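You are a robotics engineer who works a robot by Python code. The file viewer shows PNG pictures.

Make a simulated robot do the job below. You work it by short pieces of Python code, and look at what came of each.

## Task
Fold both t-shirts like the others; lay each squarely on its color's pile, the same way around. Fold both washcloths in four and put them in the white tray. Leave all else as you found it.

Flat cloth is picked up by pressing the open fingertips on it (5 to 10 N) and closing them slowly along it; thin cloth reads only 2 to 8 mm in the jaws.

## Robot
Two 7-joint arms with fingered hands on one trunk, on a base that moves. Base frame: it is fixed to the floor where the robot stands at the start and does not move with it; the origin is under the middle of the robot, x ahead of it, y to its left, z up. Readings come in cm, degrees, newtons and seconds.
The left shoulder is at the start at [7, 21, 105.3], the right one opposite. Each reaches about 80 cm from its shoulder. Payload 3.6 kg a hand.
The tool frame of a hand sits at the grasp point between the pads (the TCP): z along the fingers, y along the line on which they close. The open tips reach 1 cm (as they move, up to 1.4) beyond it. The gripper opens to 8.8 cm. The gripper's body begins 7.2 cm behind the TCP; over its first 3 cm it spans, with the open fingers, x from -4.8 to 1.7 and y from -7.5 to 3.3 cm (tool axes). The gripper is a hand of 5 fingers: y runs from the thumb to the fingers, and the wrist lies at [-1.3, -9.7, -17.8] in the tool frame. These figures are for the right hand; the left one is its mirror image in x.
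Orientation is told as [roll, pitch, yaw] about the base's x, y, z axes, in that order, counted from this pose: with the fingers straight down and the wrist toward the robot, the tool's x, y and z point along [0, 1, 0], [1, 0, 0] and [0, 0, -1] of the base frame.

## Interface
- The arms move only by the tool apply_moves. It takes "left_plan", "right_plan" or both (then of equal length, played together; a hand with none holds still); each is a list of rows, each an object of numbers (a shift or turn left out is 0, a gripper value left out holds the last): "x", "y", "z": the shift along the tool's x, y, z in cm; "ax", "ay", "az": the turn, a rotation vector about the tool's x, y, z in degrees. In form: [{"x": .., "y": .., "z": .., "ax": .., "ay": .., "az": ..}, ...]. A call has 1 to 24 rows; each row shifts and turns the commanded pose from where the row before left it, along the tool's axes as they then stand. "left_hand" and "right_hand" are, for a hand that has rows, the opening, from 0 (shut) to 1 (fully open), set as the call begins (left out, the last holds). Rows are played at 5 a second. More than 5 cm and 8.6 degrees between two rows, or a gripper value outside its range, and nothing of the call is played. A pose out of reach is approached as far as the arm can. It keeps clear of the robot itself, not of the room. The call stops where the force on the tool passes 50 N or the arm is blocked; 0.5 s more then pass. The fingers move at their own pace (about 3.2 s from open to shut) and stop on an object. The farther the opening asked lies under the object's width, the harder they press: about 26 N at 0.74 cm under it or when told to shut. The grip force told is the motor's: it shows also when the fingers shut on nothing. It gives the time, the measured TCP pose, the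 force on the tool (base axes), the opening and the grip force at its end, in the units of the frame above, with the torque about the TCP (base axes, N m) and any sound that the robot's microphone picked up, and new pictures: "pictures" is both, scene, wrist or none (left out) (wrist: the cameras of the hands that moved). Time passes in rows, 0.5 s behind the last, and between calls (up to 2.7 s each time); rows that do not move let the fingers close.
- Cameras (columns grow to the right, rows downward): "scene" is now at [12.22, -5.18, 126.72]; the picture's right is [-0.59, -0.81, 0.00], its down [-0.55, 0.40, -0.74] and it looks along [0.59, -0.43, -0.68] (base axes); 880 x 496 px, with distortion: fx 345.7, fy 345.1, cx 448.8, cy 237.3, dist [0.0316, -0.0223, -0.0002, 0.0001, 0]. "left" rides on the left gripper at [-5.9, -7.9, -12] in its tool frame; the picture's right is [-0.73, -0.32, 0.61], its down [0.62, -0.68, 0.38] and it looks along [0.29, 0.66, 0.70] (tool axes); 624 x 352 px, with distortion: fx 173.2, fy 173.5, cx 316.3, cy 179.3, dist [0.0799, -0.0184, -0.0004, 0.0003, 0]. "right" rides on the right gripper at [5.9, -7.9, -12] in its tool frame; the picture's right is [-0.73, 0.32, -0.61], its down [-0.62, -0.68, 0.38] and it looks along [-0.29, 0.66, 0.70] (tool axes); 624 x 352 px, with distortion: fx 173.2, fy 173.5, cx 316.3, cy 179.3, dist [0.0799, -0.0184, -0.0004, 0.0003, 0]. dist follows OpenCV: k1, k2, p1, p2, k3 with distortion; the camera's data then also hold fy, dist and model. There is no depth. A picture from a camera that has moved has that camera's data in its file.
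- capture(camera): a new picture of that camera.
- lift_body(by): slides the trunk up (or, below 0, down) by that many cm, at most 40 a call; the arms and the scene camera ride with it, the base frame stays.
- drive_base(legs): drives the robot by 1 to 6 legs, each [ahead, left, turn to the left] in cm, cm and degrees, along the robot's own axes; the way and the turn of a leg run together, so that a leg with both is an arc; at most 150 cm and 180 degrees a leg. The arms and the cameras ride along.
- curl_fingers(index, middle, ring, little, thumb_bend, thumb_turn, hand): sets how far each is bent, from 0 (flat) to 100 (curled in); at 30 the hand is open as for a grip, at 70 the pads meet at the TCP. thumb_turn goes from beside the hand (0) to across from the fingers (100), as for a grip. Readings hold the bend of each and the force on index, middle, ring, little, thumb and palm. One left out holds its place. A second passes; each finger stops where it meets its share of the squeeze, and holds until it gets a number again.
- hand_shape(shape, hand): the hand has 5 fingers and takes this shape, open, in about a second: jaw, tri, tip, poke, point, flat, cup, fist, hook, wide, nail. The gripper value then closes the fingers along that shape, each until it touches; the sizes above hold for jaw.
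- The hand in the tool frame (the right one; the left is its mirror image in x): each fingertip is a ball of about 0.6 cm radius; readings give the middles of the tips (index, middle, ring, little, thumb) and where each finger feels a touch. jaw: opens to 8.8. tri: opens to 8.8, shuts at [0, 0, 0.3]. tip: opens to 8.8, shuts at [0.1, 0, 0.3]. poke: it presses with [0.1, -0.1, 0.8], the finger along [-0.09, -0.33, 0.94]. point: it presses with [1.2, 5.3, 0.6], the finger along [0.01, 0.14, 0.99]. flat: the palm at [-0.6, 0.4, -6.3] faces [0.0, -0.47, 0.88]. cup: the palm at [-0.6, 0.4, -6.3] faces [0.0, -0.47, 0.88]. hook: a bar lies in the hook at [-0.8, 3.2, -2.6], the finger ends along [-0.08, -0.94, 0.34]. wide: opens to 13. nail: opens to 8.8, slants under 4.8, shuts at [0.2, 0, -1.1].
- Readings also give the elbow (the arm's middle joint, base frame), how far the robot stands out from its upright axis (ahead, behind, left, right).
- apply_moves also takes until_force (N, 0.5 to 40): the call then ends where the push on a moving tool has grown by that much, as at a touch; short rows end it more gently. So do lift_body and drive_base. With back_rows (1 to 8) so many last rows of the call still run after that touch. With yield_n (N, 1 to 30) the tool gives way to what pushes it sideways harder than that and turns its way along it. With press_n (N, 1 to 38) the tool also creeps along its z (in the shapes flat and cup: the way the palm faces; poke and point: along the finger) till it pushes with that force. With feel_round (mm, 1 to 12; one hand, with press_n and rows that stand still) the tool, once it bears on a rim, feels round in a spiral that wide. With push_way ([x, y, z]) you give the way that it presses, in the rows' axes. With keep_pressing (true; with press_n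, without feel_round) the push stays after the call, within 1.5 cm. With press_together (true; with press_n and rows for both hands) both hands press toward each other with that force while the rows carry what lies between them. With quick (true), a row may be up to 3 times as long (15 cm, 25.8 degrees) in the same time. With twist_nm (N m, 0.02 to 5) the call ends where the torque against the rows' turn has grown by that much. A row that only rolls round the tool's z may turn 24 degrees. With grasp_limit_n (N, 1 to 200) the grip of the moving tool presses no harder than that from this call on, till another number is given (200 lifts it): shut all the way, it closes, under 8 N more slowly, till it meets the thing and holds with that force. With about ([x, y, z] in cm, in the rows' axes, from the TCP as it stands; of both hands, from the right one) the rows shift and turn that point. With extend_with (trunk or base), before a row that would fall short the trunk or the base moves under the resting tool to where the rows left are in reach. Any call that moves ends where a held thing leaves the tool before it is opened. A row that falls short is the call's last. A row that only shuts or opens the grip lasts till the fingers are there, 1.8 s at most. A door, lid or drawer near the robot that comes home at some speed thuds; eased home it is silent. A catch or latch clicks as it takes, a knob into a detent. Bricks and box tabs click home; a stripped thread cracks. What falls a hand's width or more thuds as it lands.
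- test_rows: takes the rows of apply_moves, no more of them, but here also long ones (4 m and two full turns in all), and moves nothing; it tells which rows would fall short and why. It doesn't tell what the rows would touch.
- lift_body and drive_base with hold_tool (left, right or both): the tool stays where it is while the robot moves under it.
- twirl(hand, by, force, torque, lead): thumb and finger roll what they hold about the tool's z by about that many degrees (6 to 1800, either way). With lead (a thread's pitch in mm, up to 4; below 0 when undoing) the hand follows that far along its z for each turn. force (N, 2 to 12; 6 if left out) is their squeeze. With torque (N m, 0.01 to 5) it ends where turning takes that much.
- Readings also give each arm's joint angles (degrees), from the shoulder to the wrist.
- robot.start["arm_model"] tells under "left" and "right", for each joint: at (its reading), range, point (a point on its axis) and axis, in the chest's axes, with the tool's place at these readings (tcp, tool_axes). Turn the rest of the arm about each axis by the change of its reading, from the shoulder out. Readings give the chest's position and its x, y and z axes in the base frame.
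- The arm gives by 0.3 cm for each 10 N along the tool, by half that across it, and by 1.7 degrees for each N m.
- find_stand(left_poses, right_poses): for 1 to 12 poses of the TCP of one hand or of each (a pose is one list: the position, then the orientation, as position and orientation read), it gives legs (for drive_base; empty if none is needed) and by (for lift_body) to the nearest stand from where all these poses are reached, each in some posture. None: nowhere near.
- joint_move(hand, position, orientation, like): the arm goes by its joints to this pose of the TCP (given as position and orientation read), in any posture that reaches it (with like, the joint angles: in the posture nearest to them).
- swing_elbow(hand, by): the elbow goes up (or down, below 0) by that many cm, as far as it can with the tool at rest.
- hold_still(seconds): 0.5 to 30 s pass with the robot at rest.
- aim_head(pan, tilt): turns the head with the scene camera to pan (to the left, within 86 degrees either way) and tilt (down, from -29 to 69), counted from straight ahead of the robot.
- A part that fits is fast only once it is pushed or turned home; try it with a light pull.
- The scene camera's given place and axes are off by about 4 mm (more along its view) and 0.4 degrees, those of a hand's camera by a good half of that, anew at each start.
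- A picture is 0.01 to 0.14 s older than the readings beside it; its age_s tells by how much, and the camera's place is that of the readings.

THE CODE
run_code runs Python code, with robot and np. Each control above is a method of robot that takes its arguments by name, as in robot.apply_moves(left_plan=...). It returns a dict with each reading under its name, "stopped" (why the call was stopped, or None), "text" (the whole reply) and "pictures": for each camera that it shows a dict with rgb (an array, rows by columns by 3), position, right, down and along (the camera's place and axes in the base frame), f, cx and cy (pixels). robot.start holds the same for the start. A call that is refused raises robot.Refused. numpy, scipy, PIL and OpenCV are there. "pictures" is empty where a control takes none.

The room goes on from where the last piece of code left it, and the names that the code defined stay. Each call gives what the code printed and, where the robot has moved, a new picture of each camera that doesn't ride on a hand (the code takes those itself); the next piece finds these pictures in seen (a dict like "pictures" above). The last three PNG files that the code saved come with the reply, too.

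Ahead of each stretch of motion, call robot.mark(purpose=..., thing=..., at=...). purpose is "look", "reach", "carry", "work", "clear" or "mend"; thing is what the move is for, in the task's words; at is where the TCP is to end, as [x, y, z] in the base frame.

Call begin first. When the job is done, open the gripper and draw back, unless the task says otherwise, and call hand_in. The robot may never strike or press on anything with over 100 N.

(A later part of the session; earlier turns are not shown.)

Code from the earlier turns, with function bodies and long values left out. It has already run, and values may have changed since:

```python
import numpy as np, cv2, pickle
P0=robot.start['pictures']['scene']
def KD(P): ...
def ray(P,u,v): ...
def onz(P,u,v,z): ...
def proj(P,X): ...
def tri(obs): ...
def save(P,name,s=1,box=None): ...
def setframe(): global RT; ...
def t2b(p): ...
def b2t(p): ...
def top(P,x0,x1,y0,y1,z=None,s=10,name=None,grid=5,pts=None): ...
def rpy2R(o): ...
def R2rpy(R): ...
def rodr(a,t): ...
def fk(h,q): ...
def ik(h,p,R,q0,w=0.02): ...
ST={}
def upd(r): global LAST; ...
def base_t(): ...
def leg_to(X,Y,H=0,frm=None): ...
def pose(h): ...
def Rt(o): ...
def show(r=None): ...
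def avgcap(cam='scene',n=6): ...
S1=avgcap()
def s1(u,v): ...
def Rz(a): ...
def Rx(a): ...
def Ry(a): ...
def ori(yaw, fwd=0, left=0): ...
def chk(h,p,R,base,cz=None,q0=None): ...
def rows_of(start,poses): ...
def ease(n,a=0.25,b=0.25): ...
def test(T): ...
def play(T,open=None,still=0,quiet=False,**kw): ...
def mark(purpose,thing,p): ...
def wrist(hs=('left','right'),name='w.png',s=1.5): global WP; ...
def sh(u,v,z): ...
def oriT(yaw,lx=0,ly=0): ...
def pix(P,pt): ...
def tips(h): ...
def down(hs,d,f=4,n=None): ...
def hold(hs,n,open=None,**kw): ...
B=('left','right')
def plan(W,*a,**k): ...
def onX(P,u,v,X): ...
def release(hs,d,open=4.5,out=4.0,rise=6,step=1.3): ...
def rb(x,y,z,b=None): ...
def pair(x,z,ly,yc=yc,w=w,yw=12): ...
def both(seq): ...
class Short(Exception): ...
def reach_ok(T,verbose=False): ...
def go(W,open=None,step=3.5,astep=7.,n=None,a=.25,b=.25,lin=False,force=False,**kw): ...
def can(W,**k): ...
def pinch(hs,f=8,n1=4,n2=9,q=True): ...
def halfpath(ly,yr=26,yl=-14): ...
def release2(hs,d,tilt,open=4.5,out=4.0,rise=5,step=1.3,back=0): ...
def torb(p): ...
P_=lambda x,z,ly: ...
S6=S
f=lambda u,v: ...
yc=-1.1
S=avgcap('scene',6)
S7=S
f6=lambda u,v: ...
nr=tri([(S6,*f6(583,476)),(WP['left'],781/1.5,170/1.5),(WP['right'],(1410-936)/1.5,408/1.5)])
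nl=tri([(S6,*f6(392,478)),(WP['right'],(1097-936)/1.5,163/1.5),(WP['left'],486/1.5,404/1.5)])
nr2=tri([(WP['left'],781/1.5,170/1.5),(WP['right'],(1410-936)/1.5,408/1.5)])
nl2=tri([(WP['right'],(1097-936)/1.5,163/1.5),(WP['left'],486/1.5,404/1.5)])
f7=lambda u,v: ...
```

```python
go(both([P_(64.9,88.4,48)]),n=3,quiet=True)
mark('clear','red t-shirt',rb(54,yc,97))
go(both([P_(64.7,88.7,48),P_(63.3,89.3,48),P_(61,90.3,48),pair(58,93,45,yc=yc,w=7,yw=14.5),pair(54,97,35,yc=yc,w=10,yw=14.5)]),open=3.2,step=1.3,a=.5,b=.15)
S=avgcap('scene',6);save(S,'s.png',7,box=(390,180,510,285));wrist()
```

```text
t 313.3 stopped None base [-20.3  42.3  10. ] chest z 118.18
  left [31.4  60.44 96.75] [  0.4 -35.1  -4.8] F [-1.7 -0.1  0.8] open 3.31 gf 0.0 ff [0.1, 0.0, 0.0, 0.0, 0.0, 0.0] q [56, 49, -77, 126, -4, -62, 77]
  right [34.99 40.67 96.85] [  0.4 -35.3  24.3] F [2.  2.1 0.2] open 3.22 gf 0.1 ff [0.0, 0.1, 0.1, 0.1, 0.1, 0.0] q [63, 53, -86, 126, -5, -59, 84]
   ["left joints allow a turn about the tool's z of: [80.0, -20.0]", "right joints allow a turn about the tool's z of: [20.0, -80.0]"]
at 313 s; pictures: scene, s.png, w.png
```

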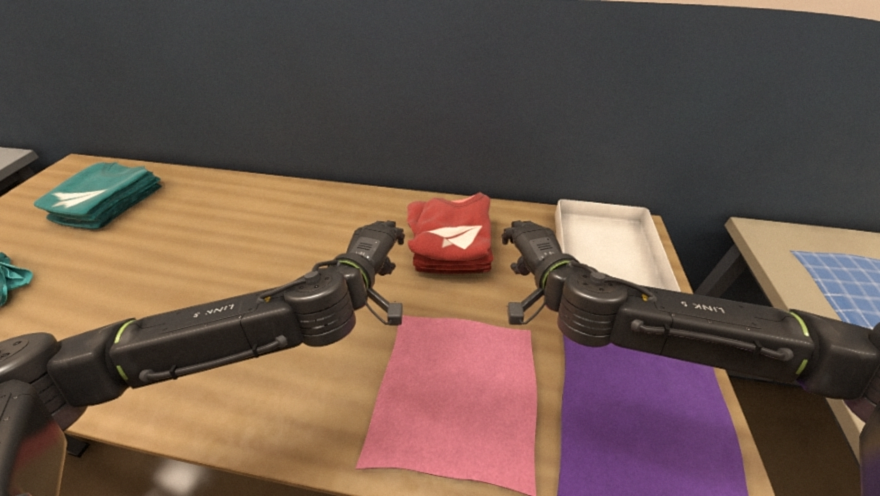

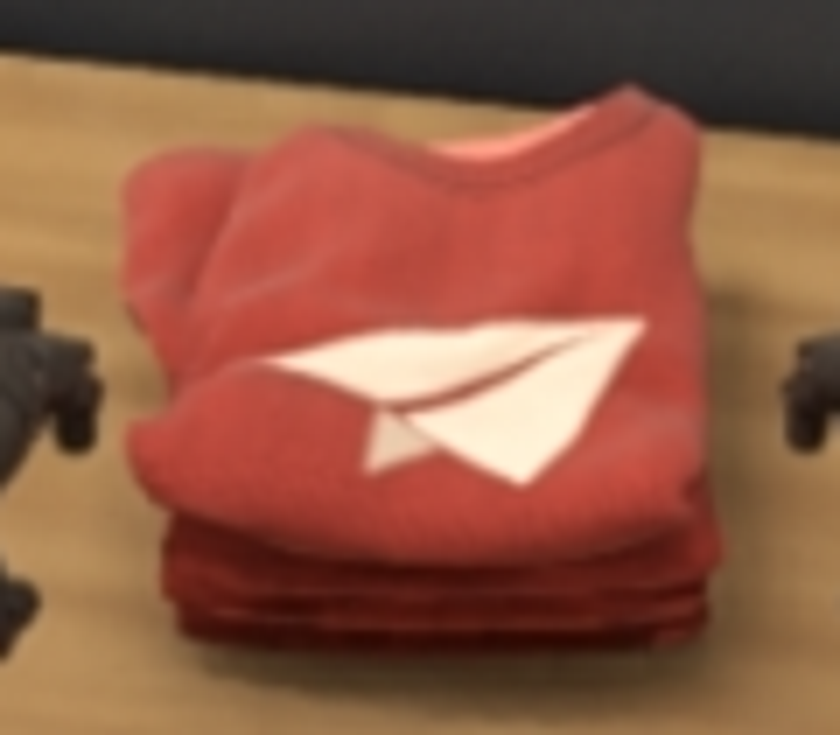

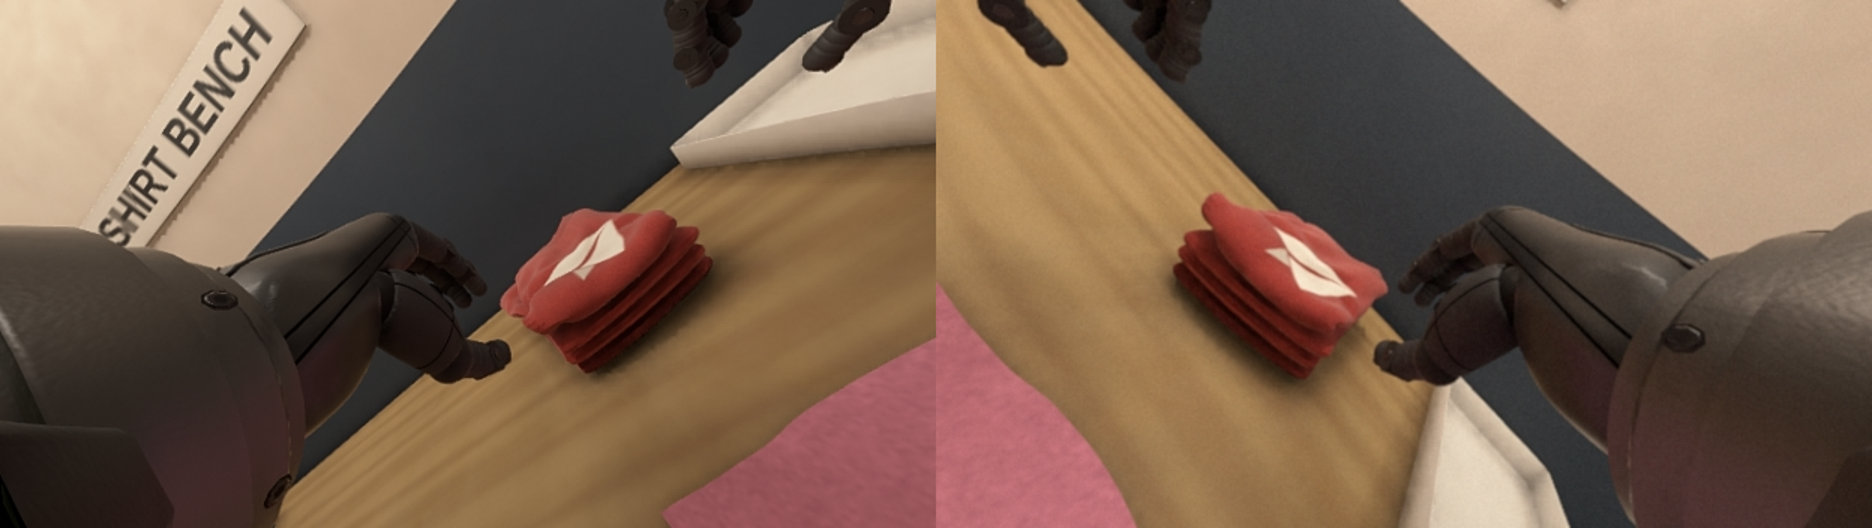

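```python
S8=S
f8=lambda u,v:(390+u/7,180+v/7)
L=lambda u,v:(WP['left'],u/1.5,v/1.5);Rr=lambda u,v:(WP['right'],(u-936)/1.5,v/1.5)
for nm,o in dict(nose=[(S,*f8(648,318)),L(611,220),Rr(1356,296)],wing=[(S,*f8(262,362)),L(545,285),Rr(1274,228)],tail=[(S,*f8(525,487)),L(624,248),Rr(1299,287)],nl=[(S,*f8(130,440)),L(528,325),Rr(1210,196)]).items():
    print(nm,torb(b2t(tri(o))).round(1))
a=top(S,32,70,38,72,z=88.5,s=16);b_=top(S6,32,70,38,72,z=86.3,s=16)
save(np.concatenate([a,b_],1),'t.png')
save(np.concatenate([WP['left']['rgb'][120:270,320:490],WP['right']['rgb'][115:265,145:315]],1),'w.png',5)
```

```text
nose [69.5 -7.7 89.1]
wing [66.7  3.7 89.9]
tail [62.1 -3.6 89.3]
nl [63.2  7.8 89.8]
at 313 s; pictures: t.png, w.png
```

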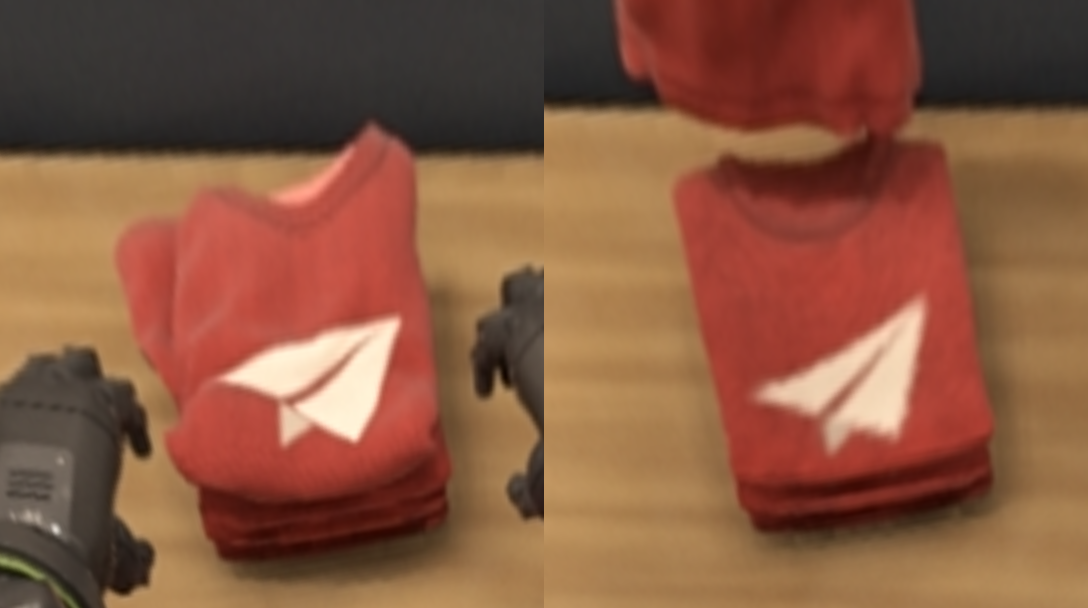

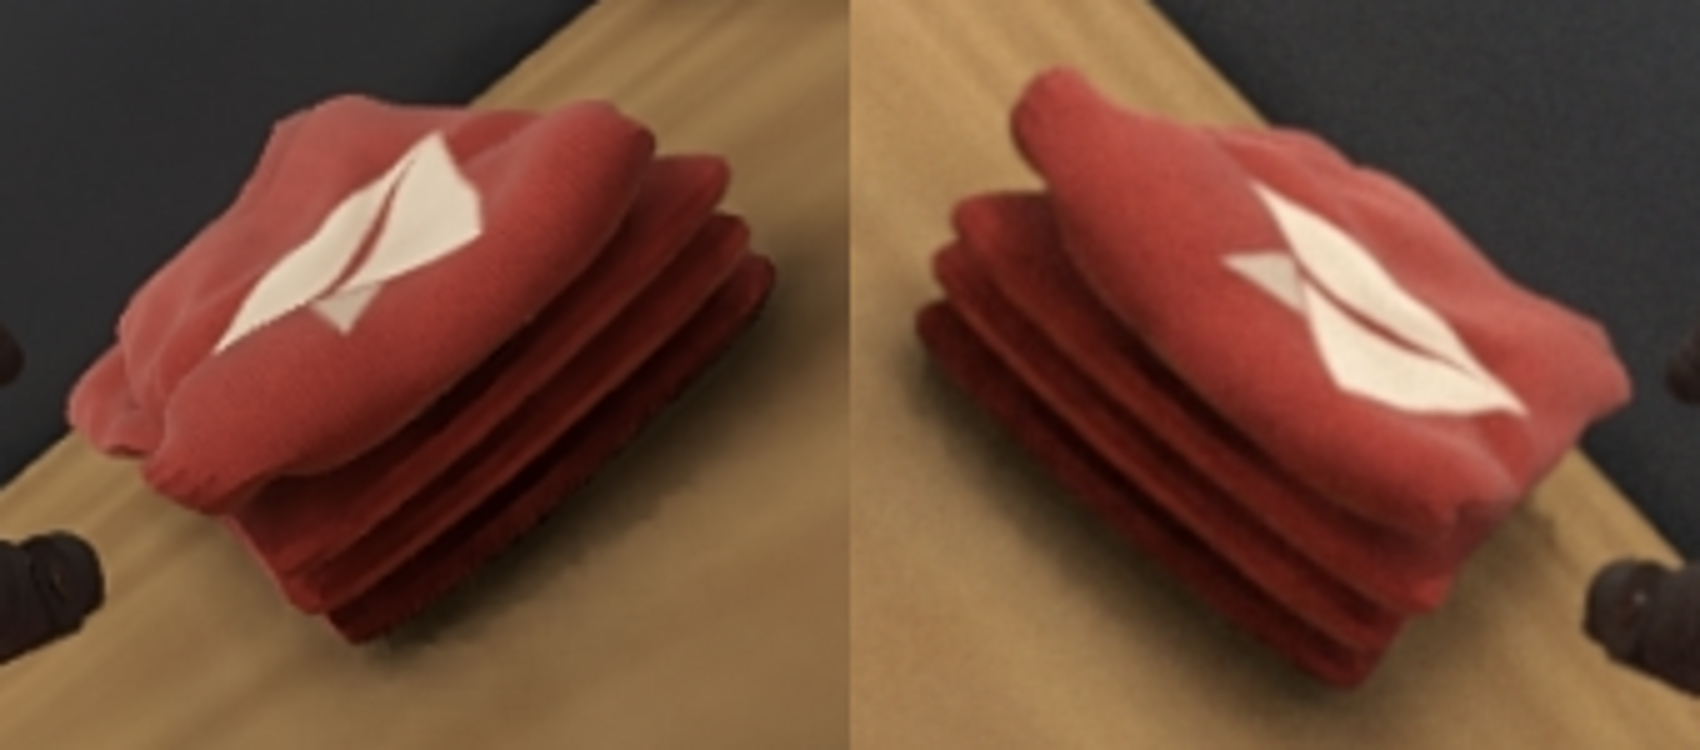

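```python
print([l for l in robot.start['text'].split('\n') if 'stands' in l],[l for l in ST['text'].split('\n') if 'stands' in l])
top(S1,0,40,130,175,z=82.5,s=20,name='t.png')
save(P0,'s.png',1.6)
print(b2t(S1['position']))
```

```text
['stands out: [53.0, 27.0, 46.0, 58.0]'] ['stands out: [58.0, 27.0, 49.0, 50.0]']
[-18.39247464  98.65199124 145.61      ]
at 313 s; pictures: t.png, s.png
```

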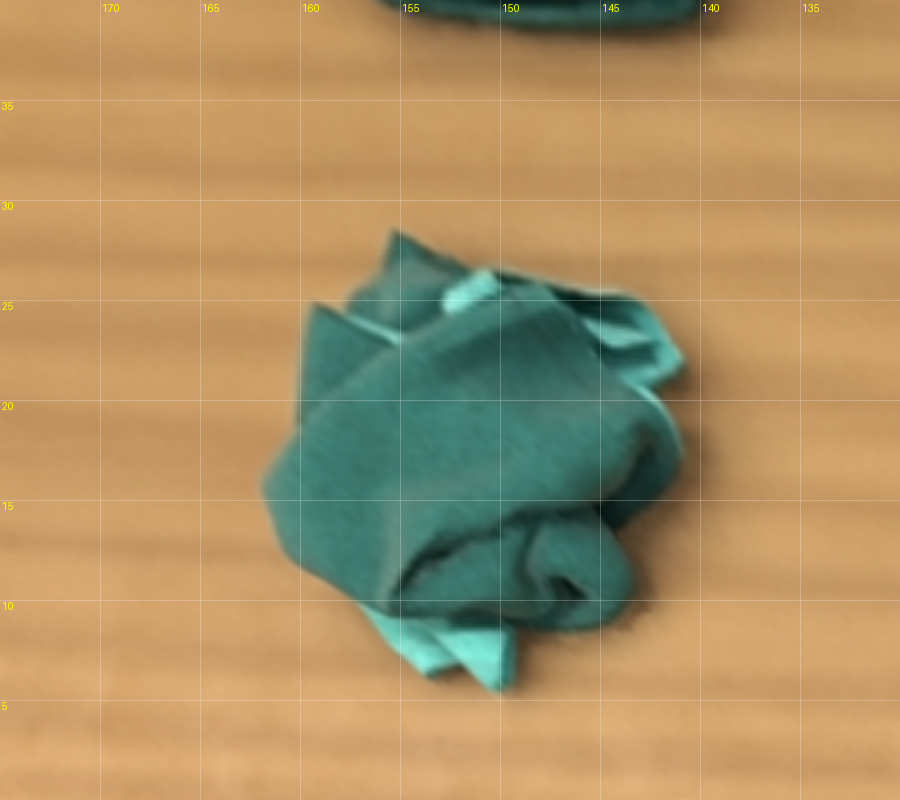

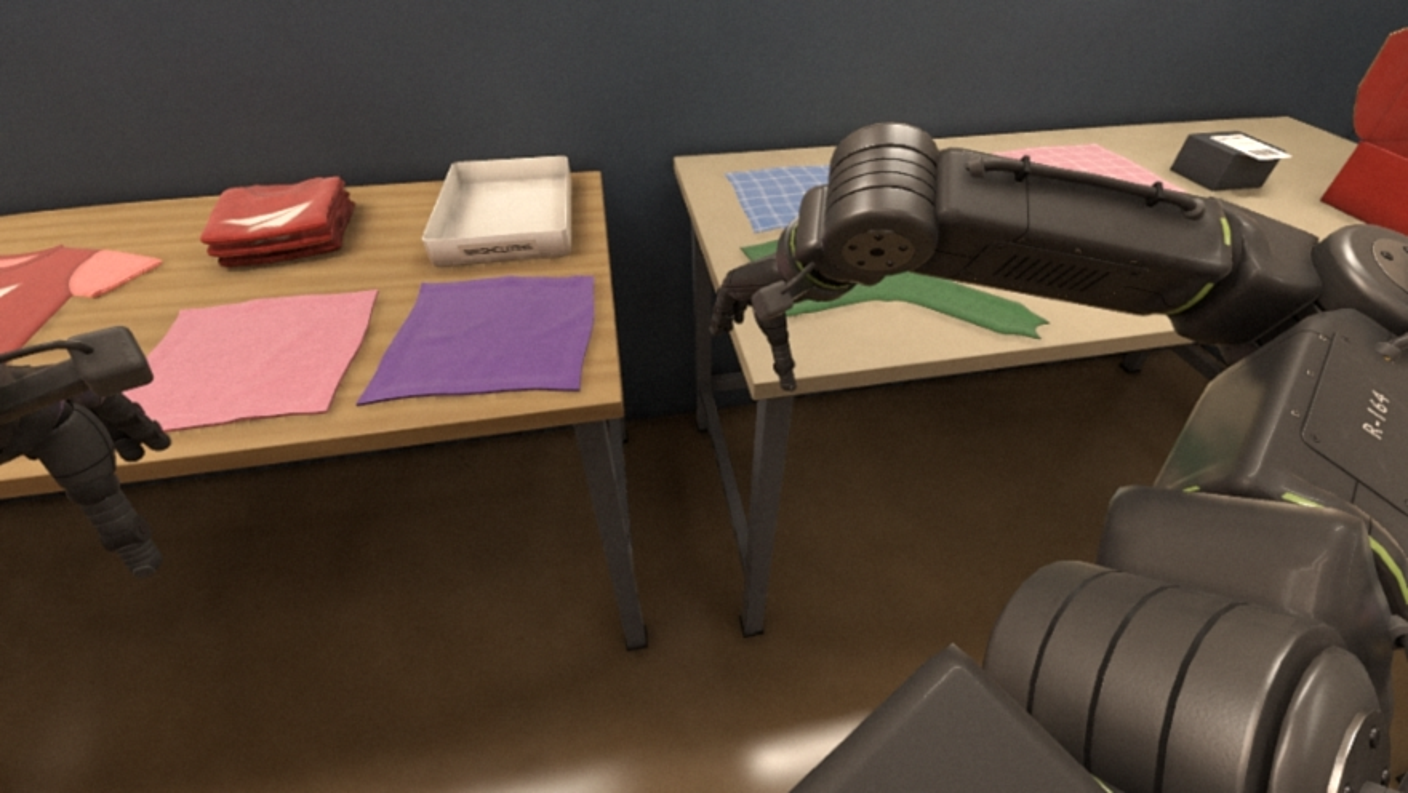

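```python
mark('reach','green t-shirt',[18,151,90])
r=upd(robot.drive_base(legs=[leg_to(-27,149,0)]));show()
H=base_t()[2]
S=avgcap('scene',8);G1=S;save(S,'s.png',4.5,box=(330,240,560,420));wrist();GW1=dict(WP)
top(S,0,40,130,175,z=82.5,s=20,name='t.png')
```

```text
t 319.1 stopped None base [-26.1 149.6  -1. ] chest z 118.18
  left [ 28.05 157.96  96.73] [  0.5 -35.  -15.5] F [-1.6  0.3  0.8] open 3.31 gf 0.2 ff [0.0, 0.0, 0.0, 0.0, 0.0, 0.0] q [56, 48, -77, 126, -4, -62, 77]
  right [ 27.84 137.94  96.79] [  0.5 -35.3  13.6] F [2.4 1.5 0.4] open 3.22 gf 0.0 ff [0.0, 0.0, 0.0, 0.0, 0.0, 0.1] q [63, 53, -86, 126, -5, -59, 84]
at 319 s; pictures: scene, s.png, w.png, t.png
```

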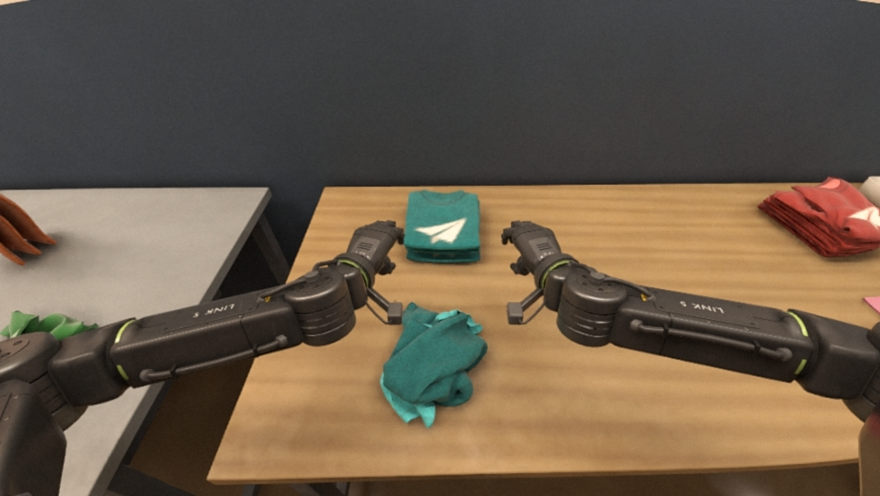

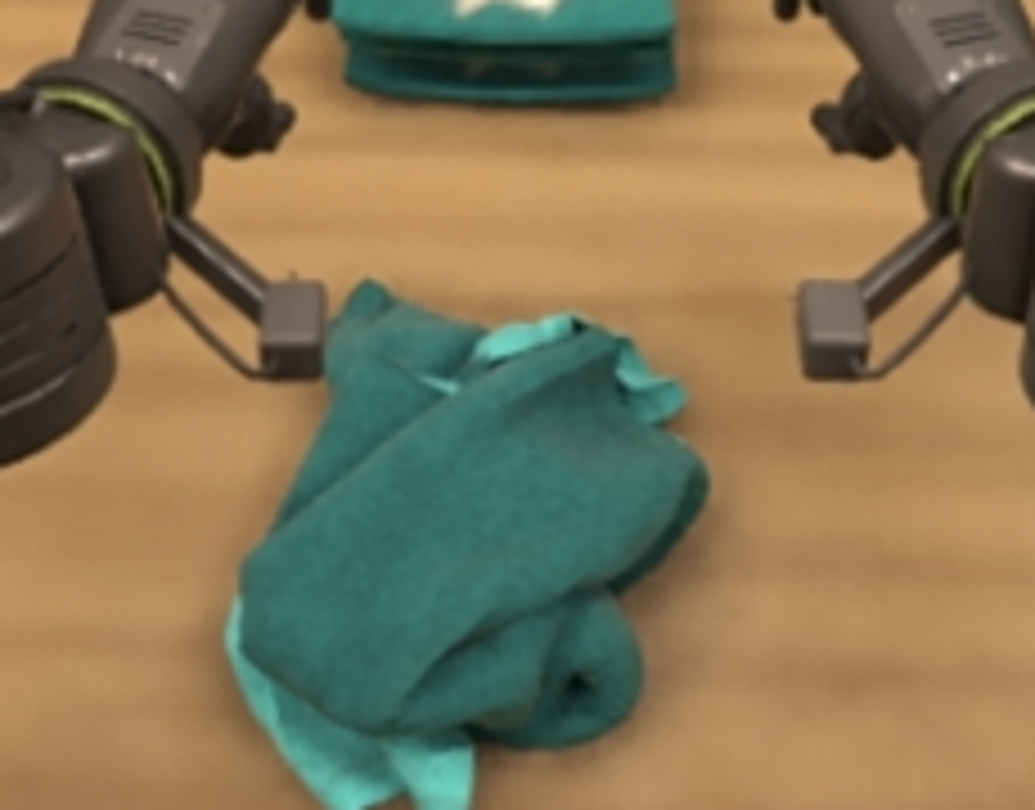

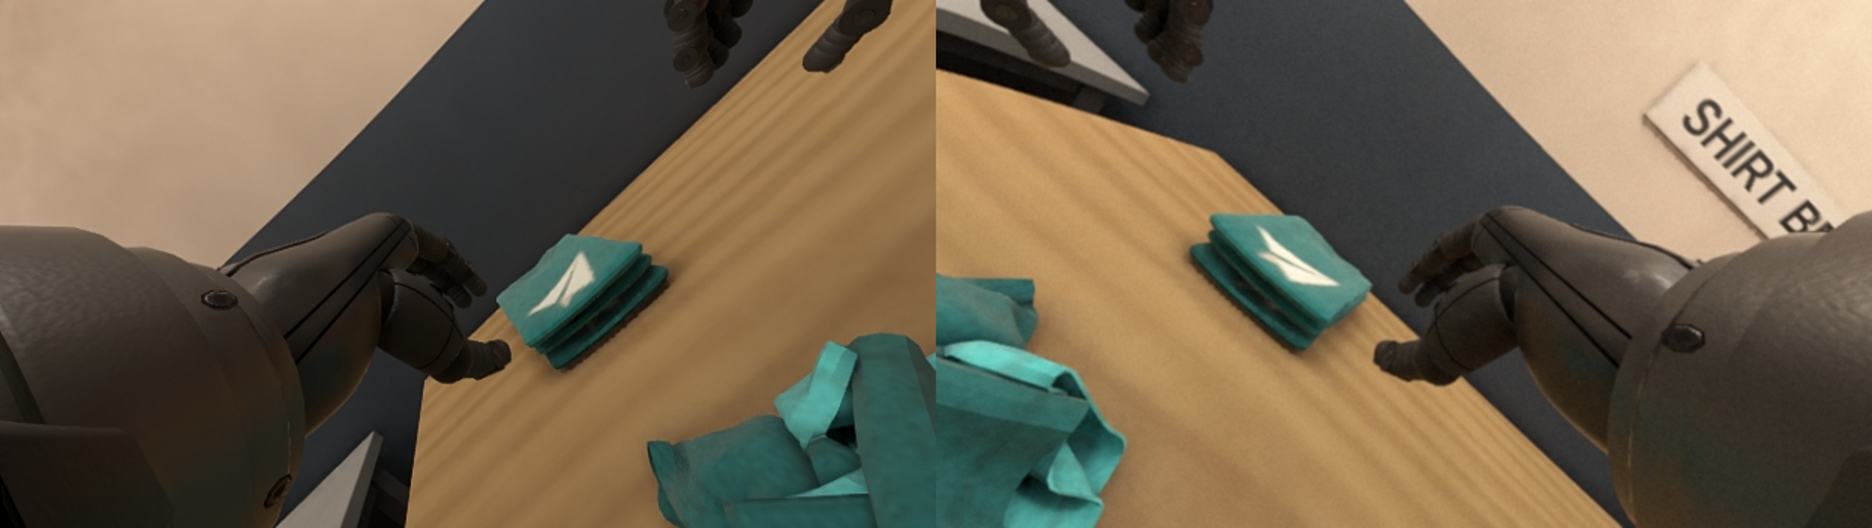

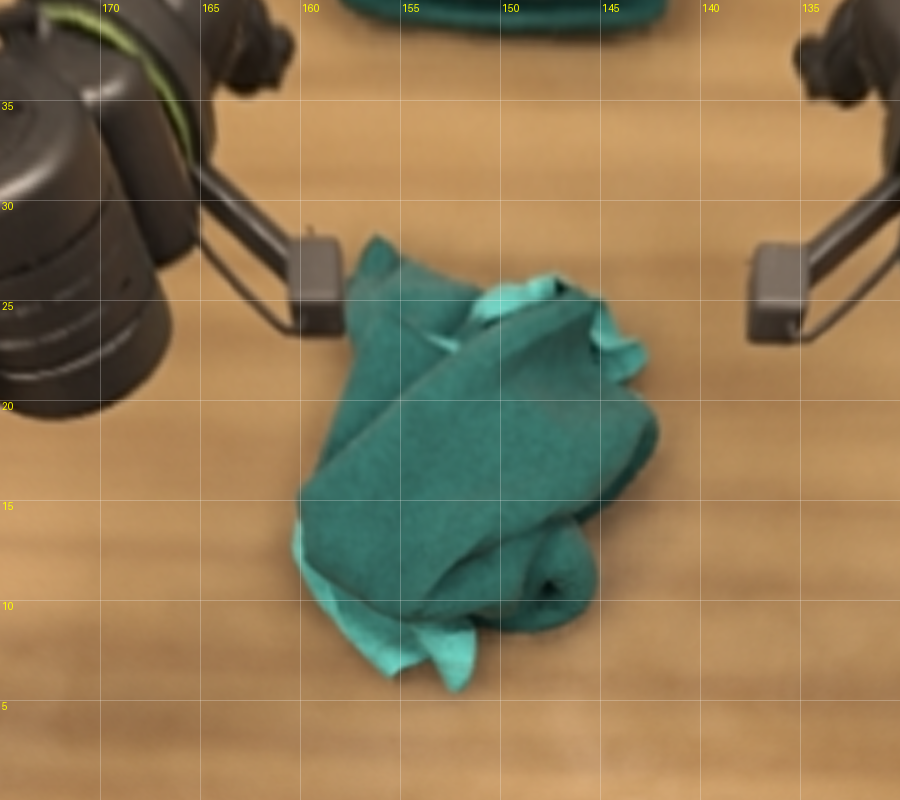

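```python
GW1={h:avgcap(h,8) for h in B}
def enh(a,g=0.75): return (255*(np.clip(a/255.*1.25,0,1))**g).astype(np.uint8)
save(enh(np.concatenate([GW1['left']['rgb'][170:352,410:624],GW1['right']['rgb'][170:352,0:160]],1)),'w.png',5)
save(enh(G1['rgb']),'s.png',7,box=(370,290,500,440))
save(G1,'t.png',7,box=(745,165,880,270))
```

```text
at 319 s; pictures: w.png, s.png, t.png
```

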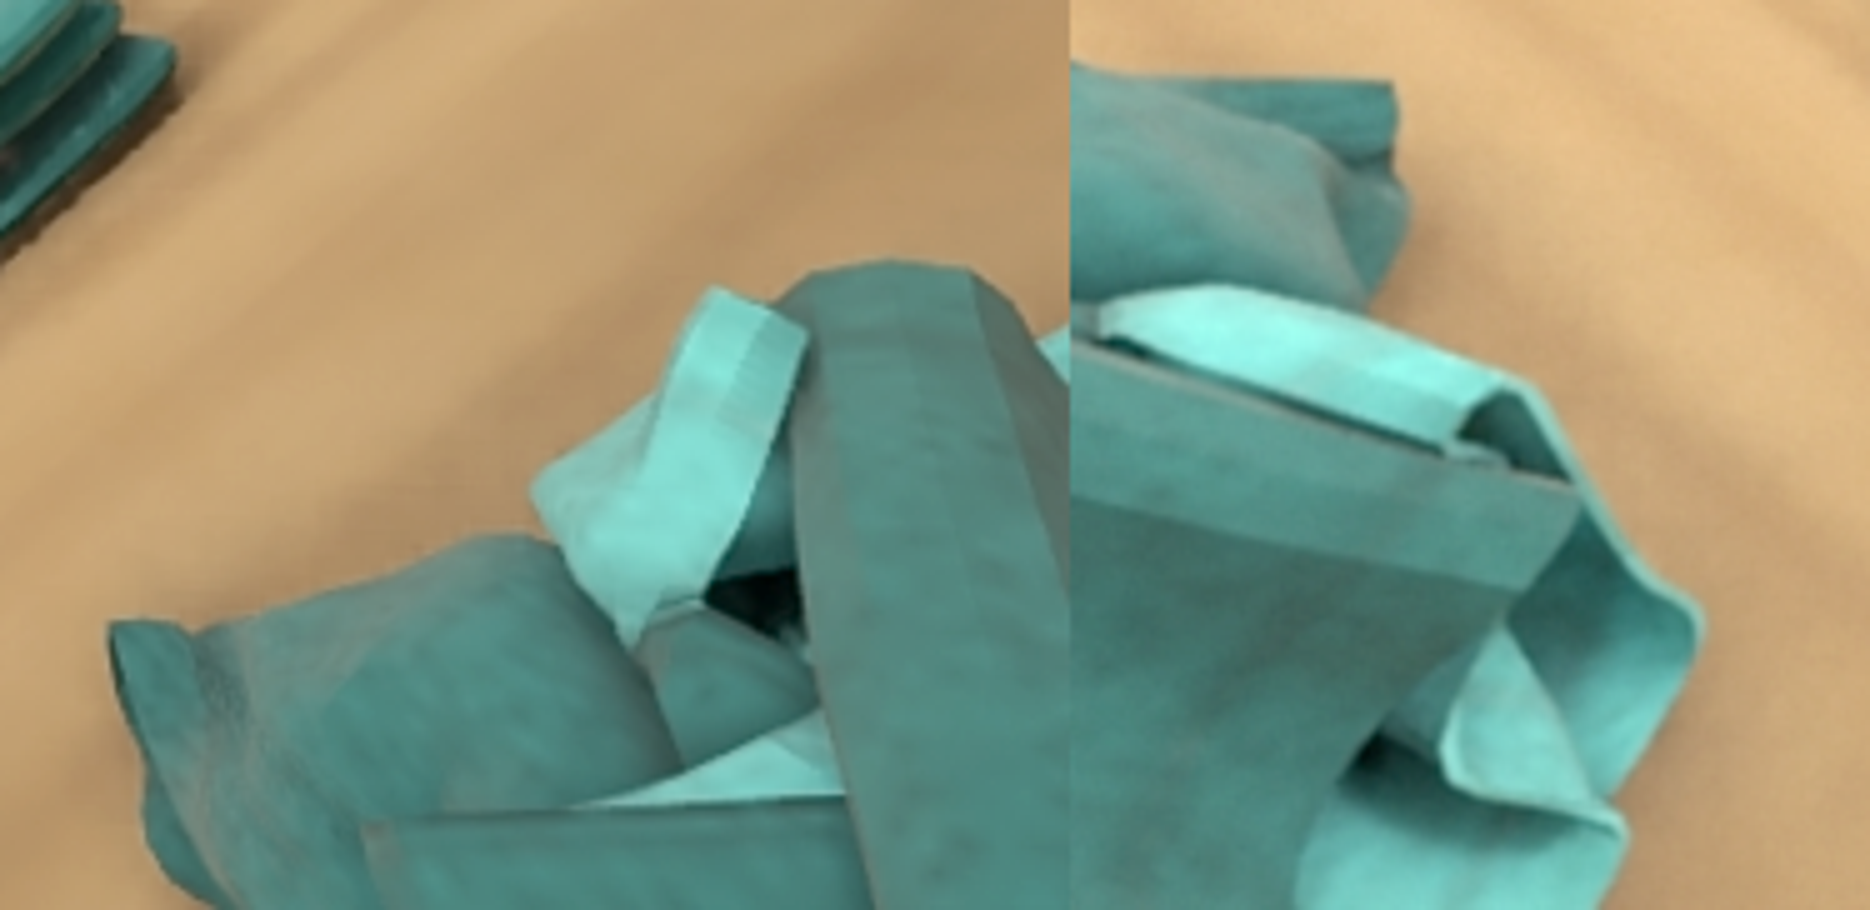

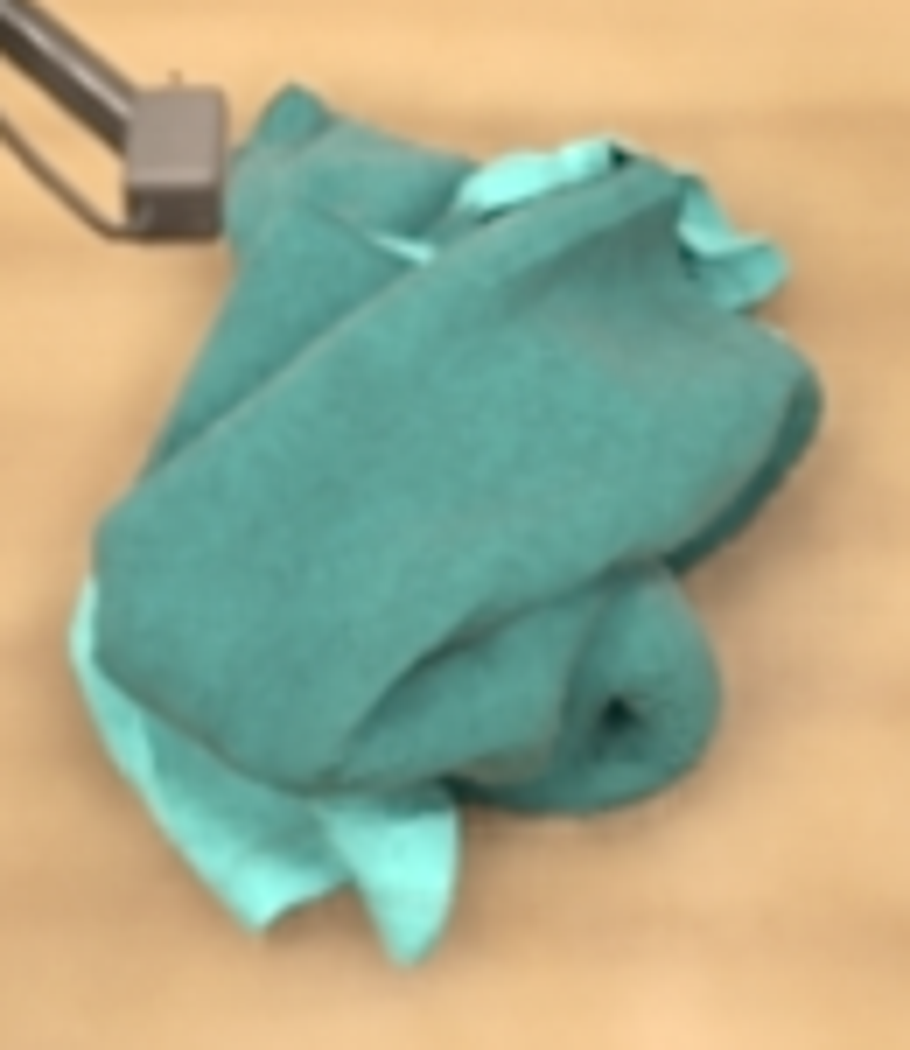

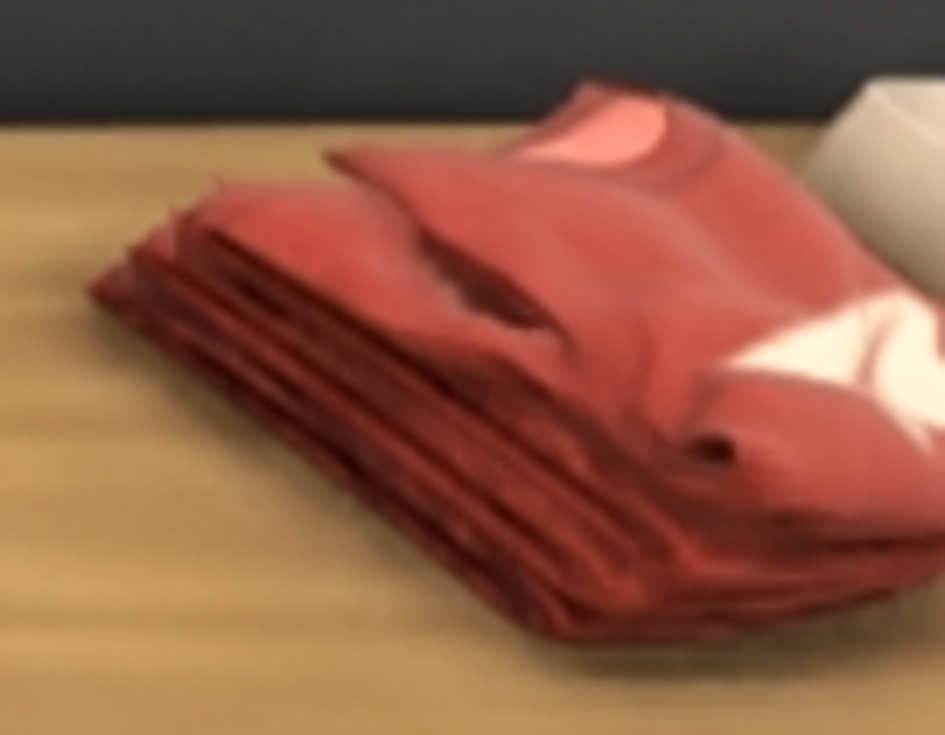

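```python
mark('reach','green t-shirt',[16,161,94])
W={'left':[(np.array([15,163,94.]),oriT(-25,0,-5))],'right':[(np.array([15,139,94.]),oriT(25,0,-5))]}
go(W,open=6)
GW2={h:avgcap(h,8) for h in B}
save(enh(GW2['left']['rgb']),'w.png',2.8);save(enh(GW2['right']['rgb']),'w2.png',2.8)
```

```text
t 321.2 stopped None base [-26.1 149.6  -1. ] chest z 118.09
  left [ 14.95 163.06  94.04] [  0.    4.8 -25.2] F [0.7 0.1 0.3] open 5.9 gf 0.0 ff [0.1, 0.0, 0.0, 0.0, 0.0, 0.0] q [69, 60, -79, 137, 51, -73, 55]
  right [ 14.98 139.08  94.06] [-0.2  4.8 24.9] F [0.2 0.2 0. ] open 5.96 gf 0.1 ff [0.0, 0.1, 0.1, 0.0, 0.0, 0.0] q [78, 51, -89, 135, 50, -73, 62]
   ["left joints allow a turn about the tool's z of: [150.0, -130.0]", "right joints allow a turn about the tool's z of: [130.0, -160.0]"]
at 321 s; pictures: scene, w.png, w2.png
```

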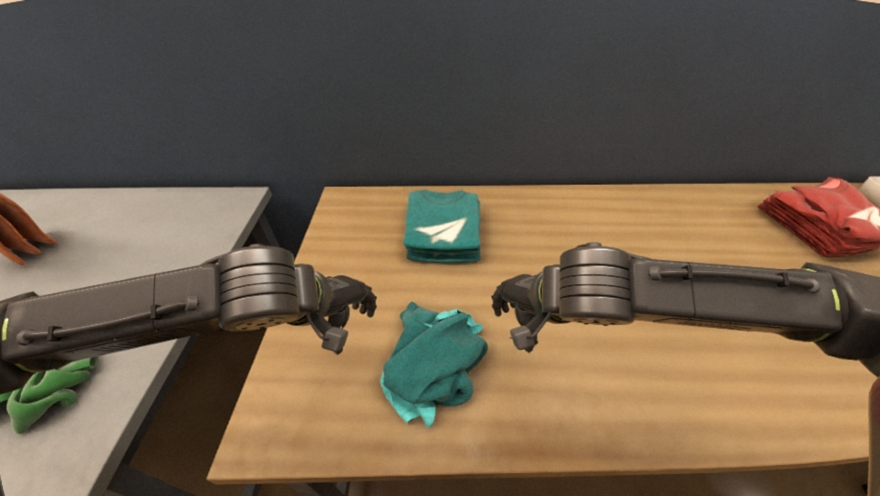

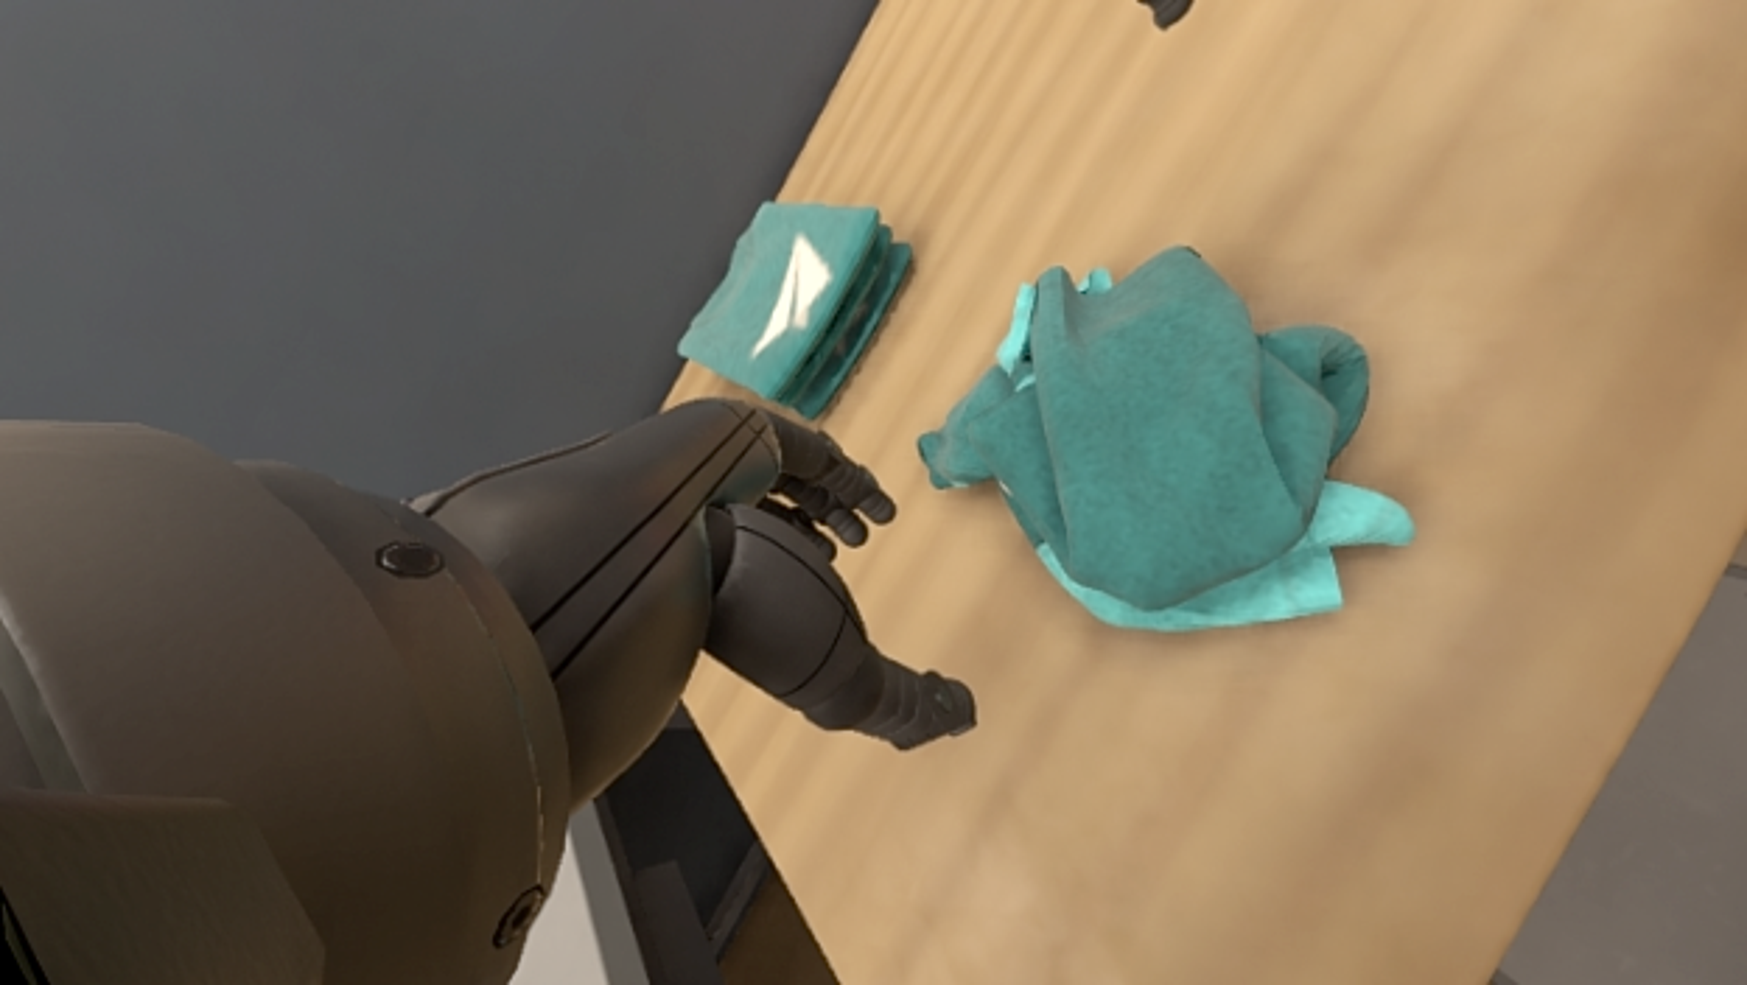

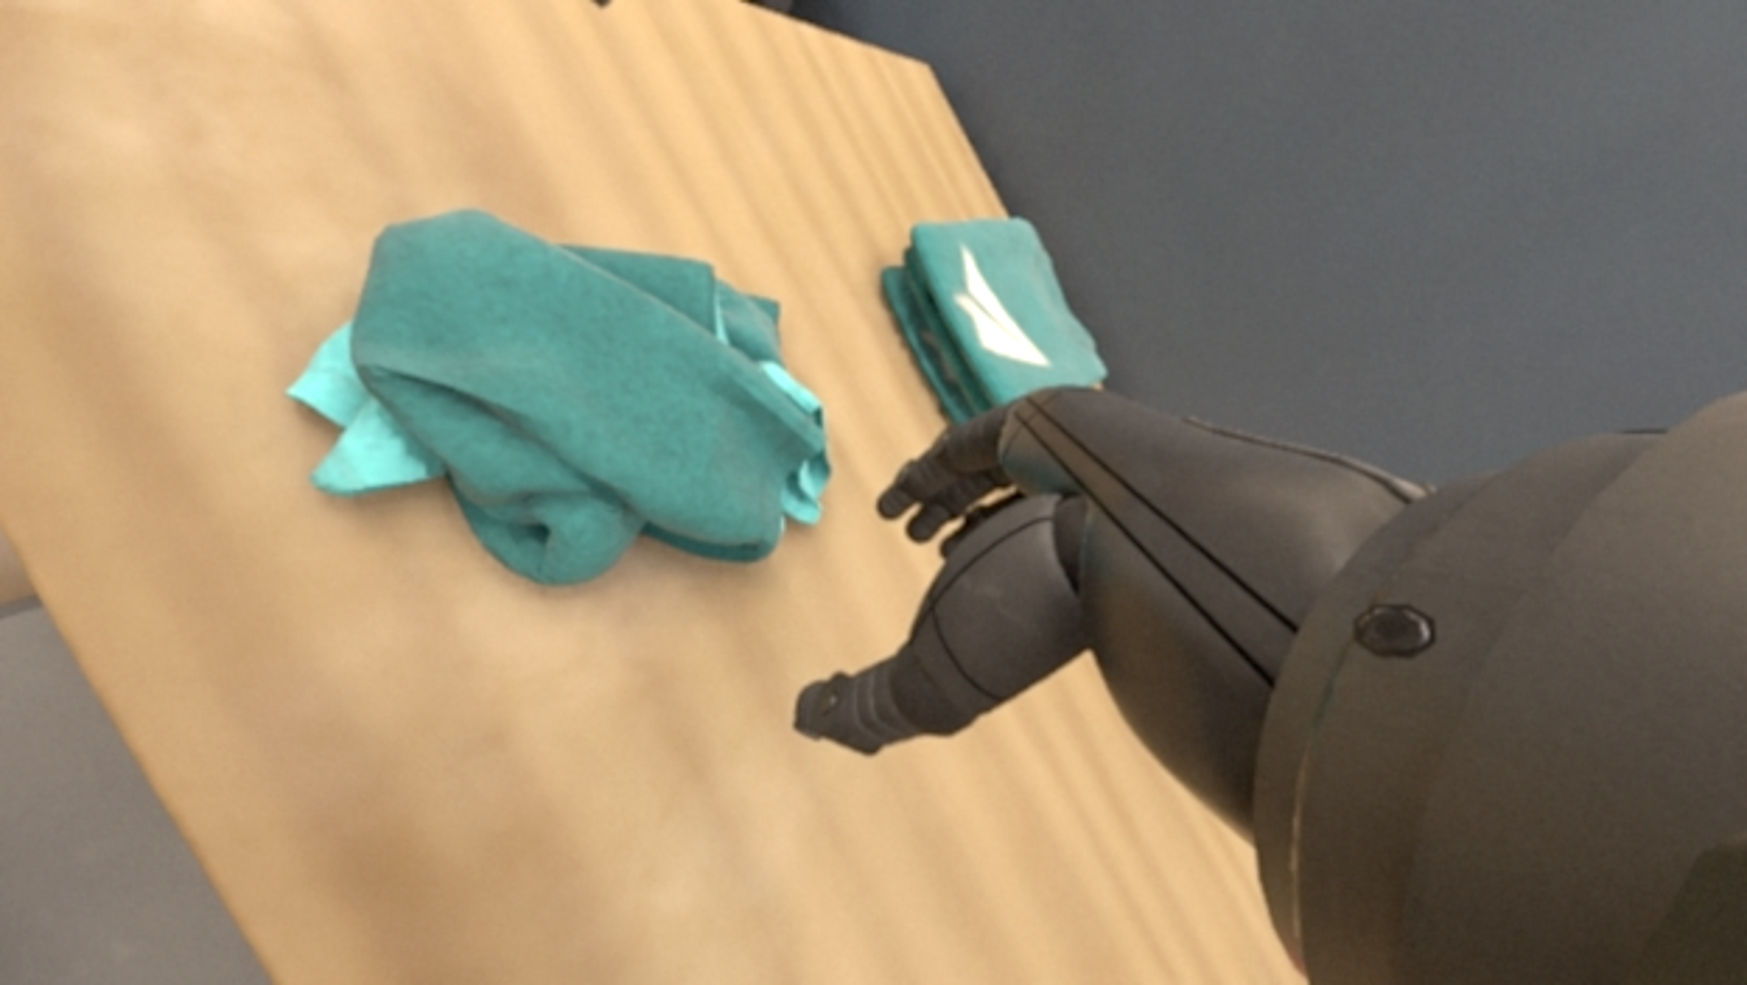

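```python
Lg=lambda u,v:(GW2['left'],u/2.8,v/2.8);Rg=lambda u,v:(GW2['right'],u/2.8,v/2.8)
Sg=lambda u,v:(G1,370+u/7,290+v/7)
L1=lambda u,v:(GW1['left'],410+u/5,170+v/5);R1=lambda u,v:(GW1['right'],(u-1070)/5,170+v/5)
def T3(o):
    X=tri(o);res=[]
    for P,u,v in o:
        oo,d=ray(P,u,v);w_=X-oo;res.append(round(float(np.linalg.norm(w_-d*(w_@d))),2))
    return b2t(X).round(1),res
F=dict(B=[Rg(712,263),L1(362,818),Sg(298,200)],C=[Rg(779,302),L1(110,622),R1(1393,84),Sg(292,86),Lg(920,440)],
 S1=[Lg(1341,608),Rg(288,391),Sg(260,932)],S2=[Lg(1414,535),Rg(311,480),Sg(408,966)],
 ridgeR=[R1(1578,488),Rg(826,430),Sg(680,175)],seam=[L1(680,605),R1(1102,322)],lt=[L1(715,288),R1(1500,385)],lt2=[R1(1625,828),Rg(820,520),Sg(788,268)],
 topL=[Lg(1150,608),Rg(385,228),Sg(100,650)],hole=[Rg(540,532),Sg(620,712),Lg(1330,372)])
for k,o in F.items(): print(k,*T3(o))
save(enh(GW2['left']['rgb']),'w.png',7,box=(320,80,515,235));save(enh(GW2['right']['rgb']),'w2.png',7,box=(95,65,305,215))
```

```text
B [ 21.1 155.3  87.6] [0.08, 0.18, 0.19]
C [ 28.2 156.1  82.3] [0.17, 0.16, 0.03, 0.04, 0.33]
S1 [  6.3 155.6  81.3] [0.14, 0.01, 0.14]
S2 [  5.6 152.2  81.3] [0.03, 0.06, 0.07]
ridgeR [ 21.9 145.7  87.6] [0.24, 0.24, 0.28]
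seam [ 21.9 150.8  85.5] [0.12, 0.12]
lt [ 22.9 147.4  87.1] [0.16, 0.16]
lt2 [ 22.7 142.5  81.9] [0.39, 0.27, 0.32]
topL [ 10.8 159.1  85.1] [0.2, 0.06, 0.22]
hole [ 10.2 147.3  82.8] [0.11, 0.19, 0.16]
at 321 s; pictures: w.png, w2.png
```

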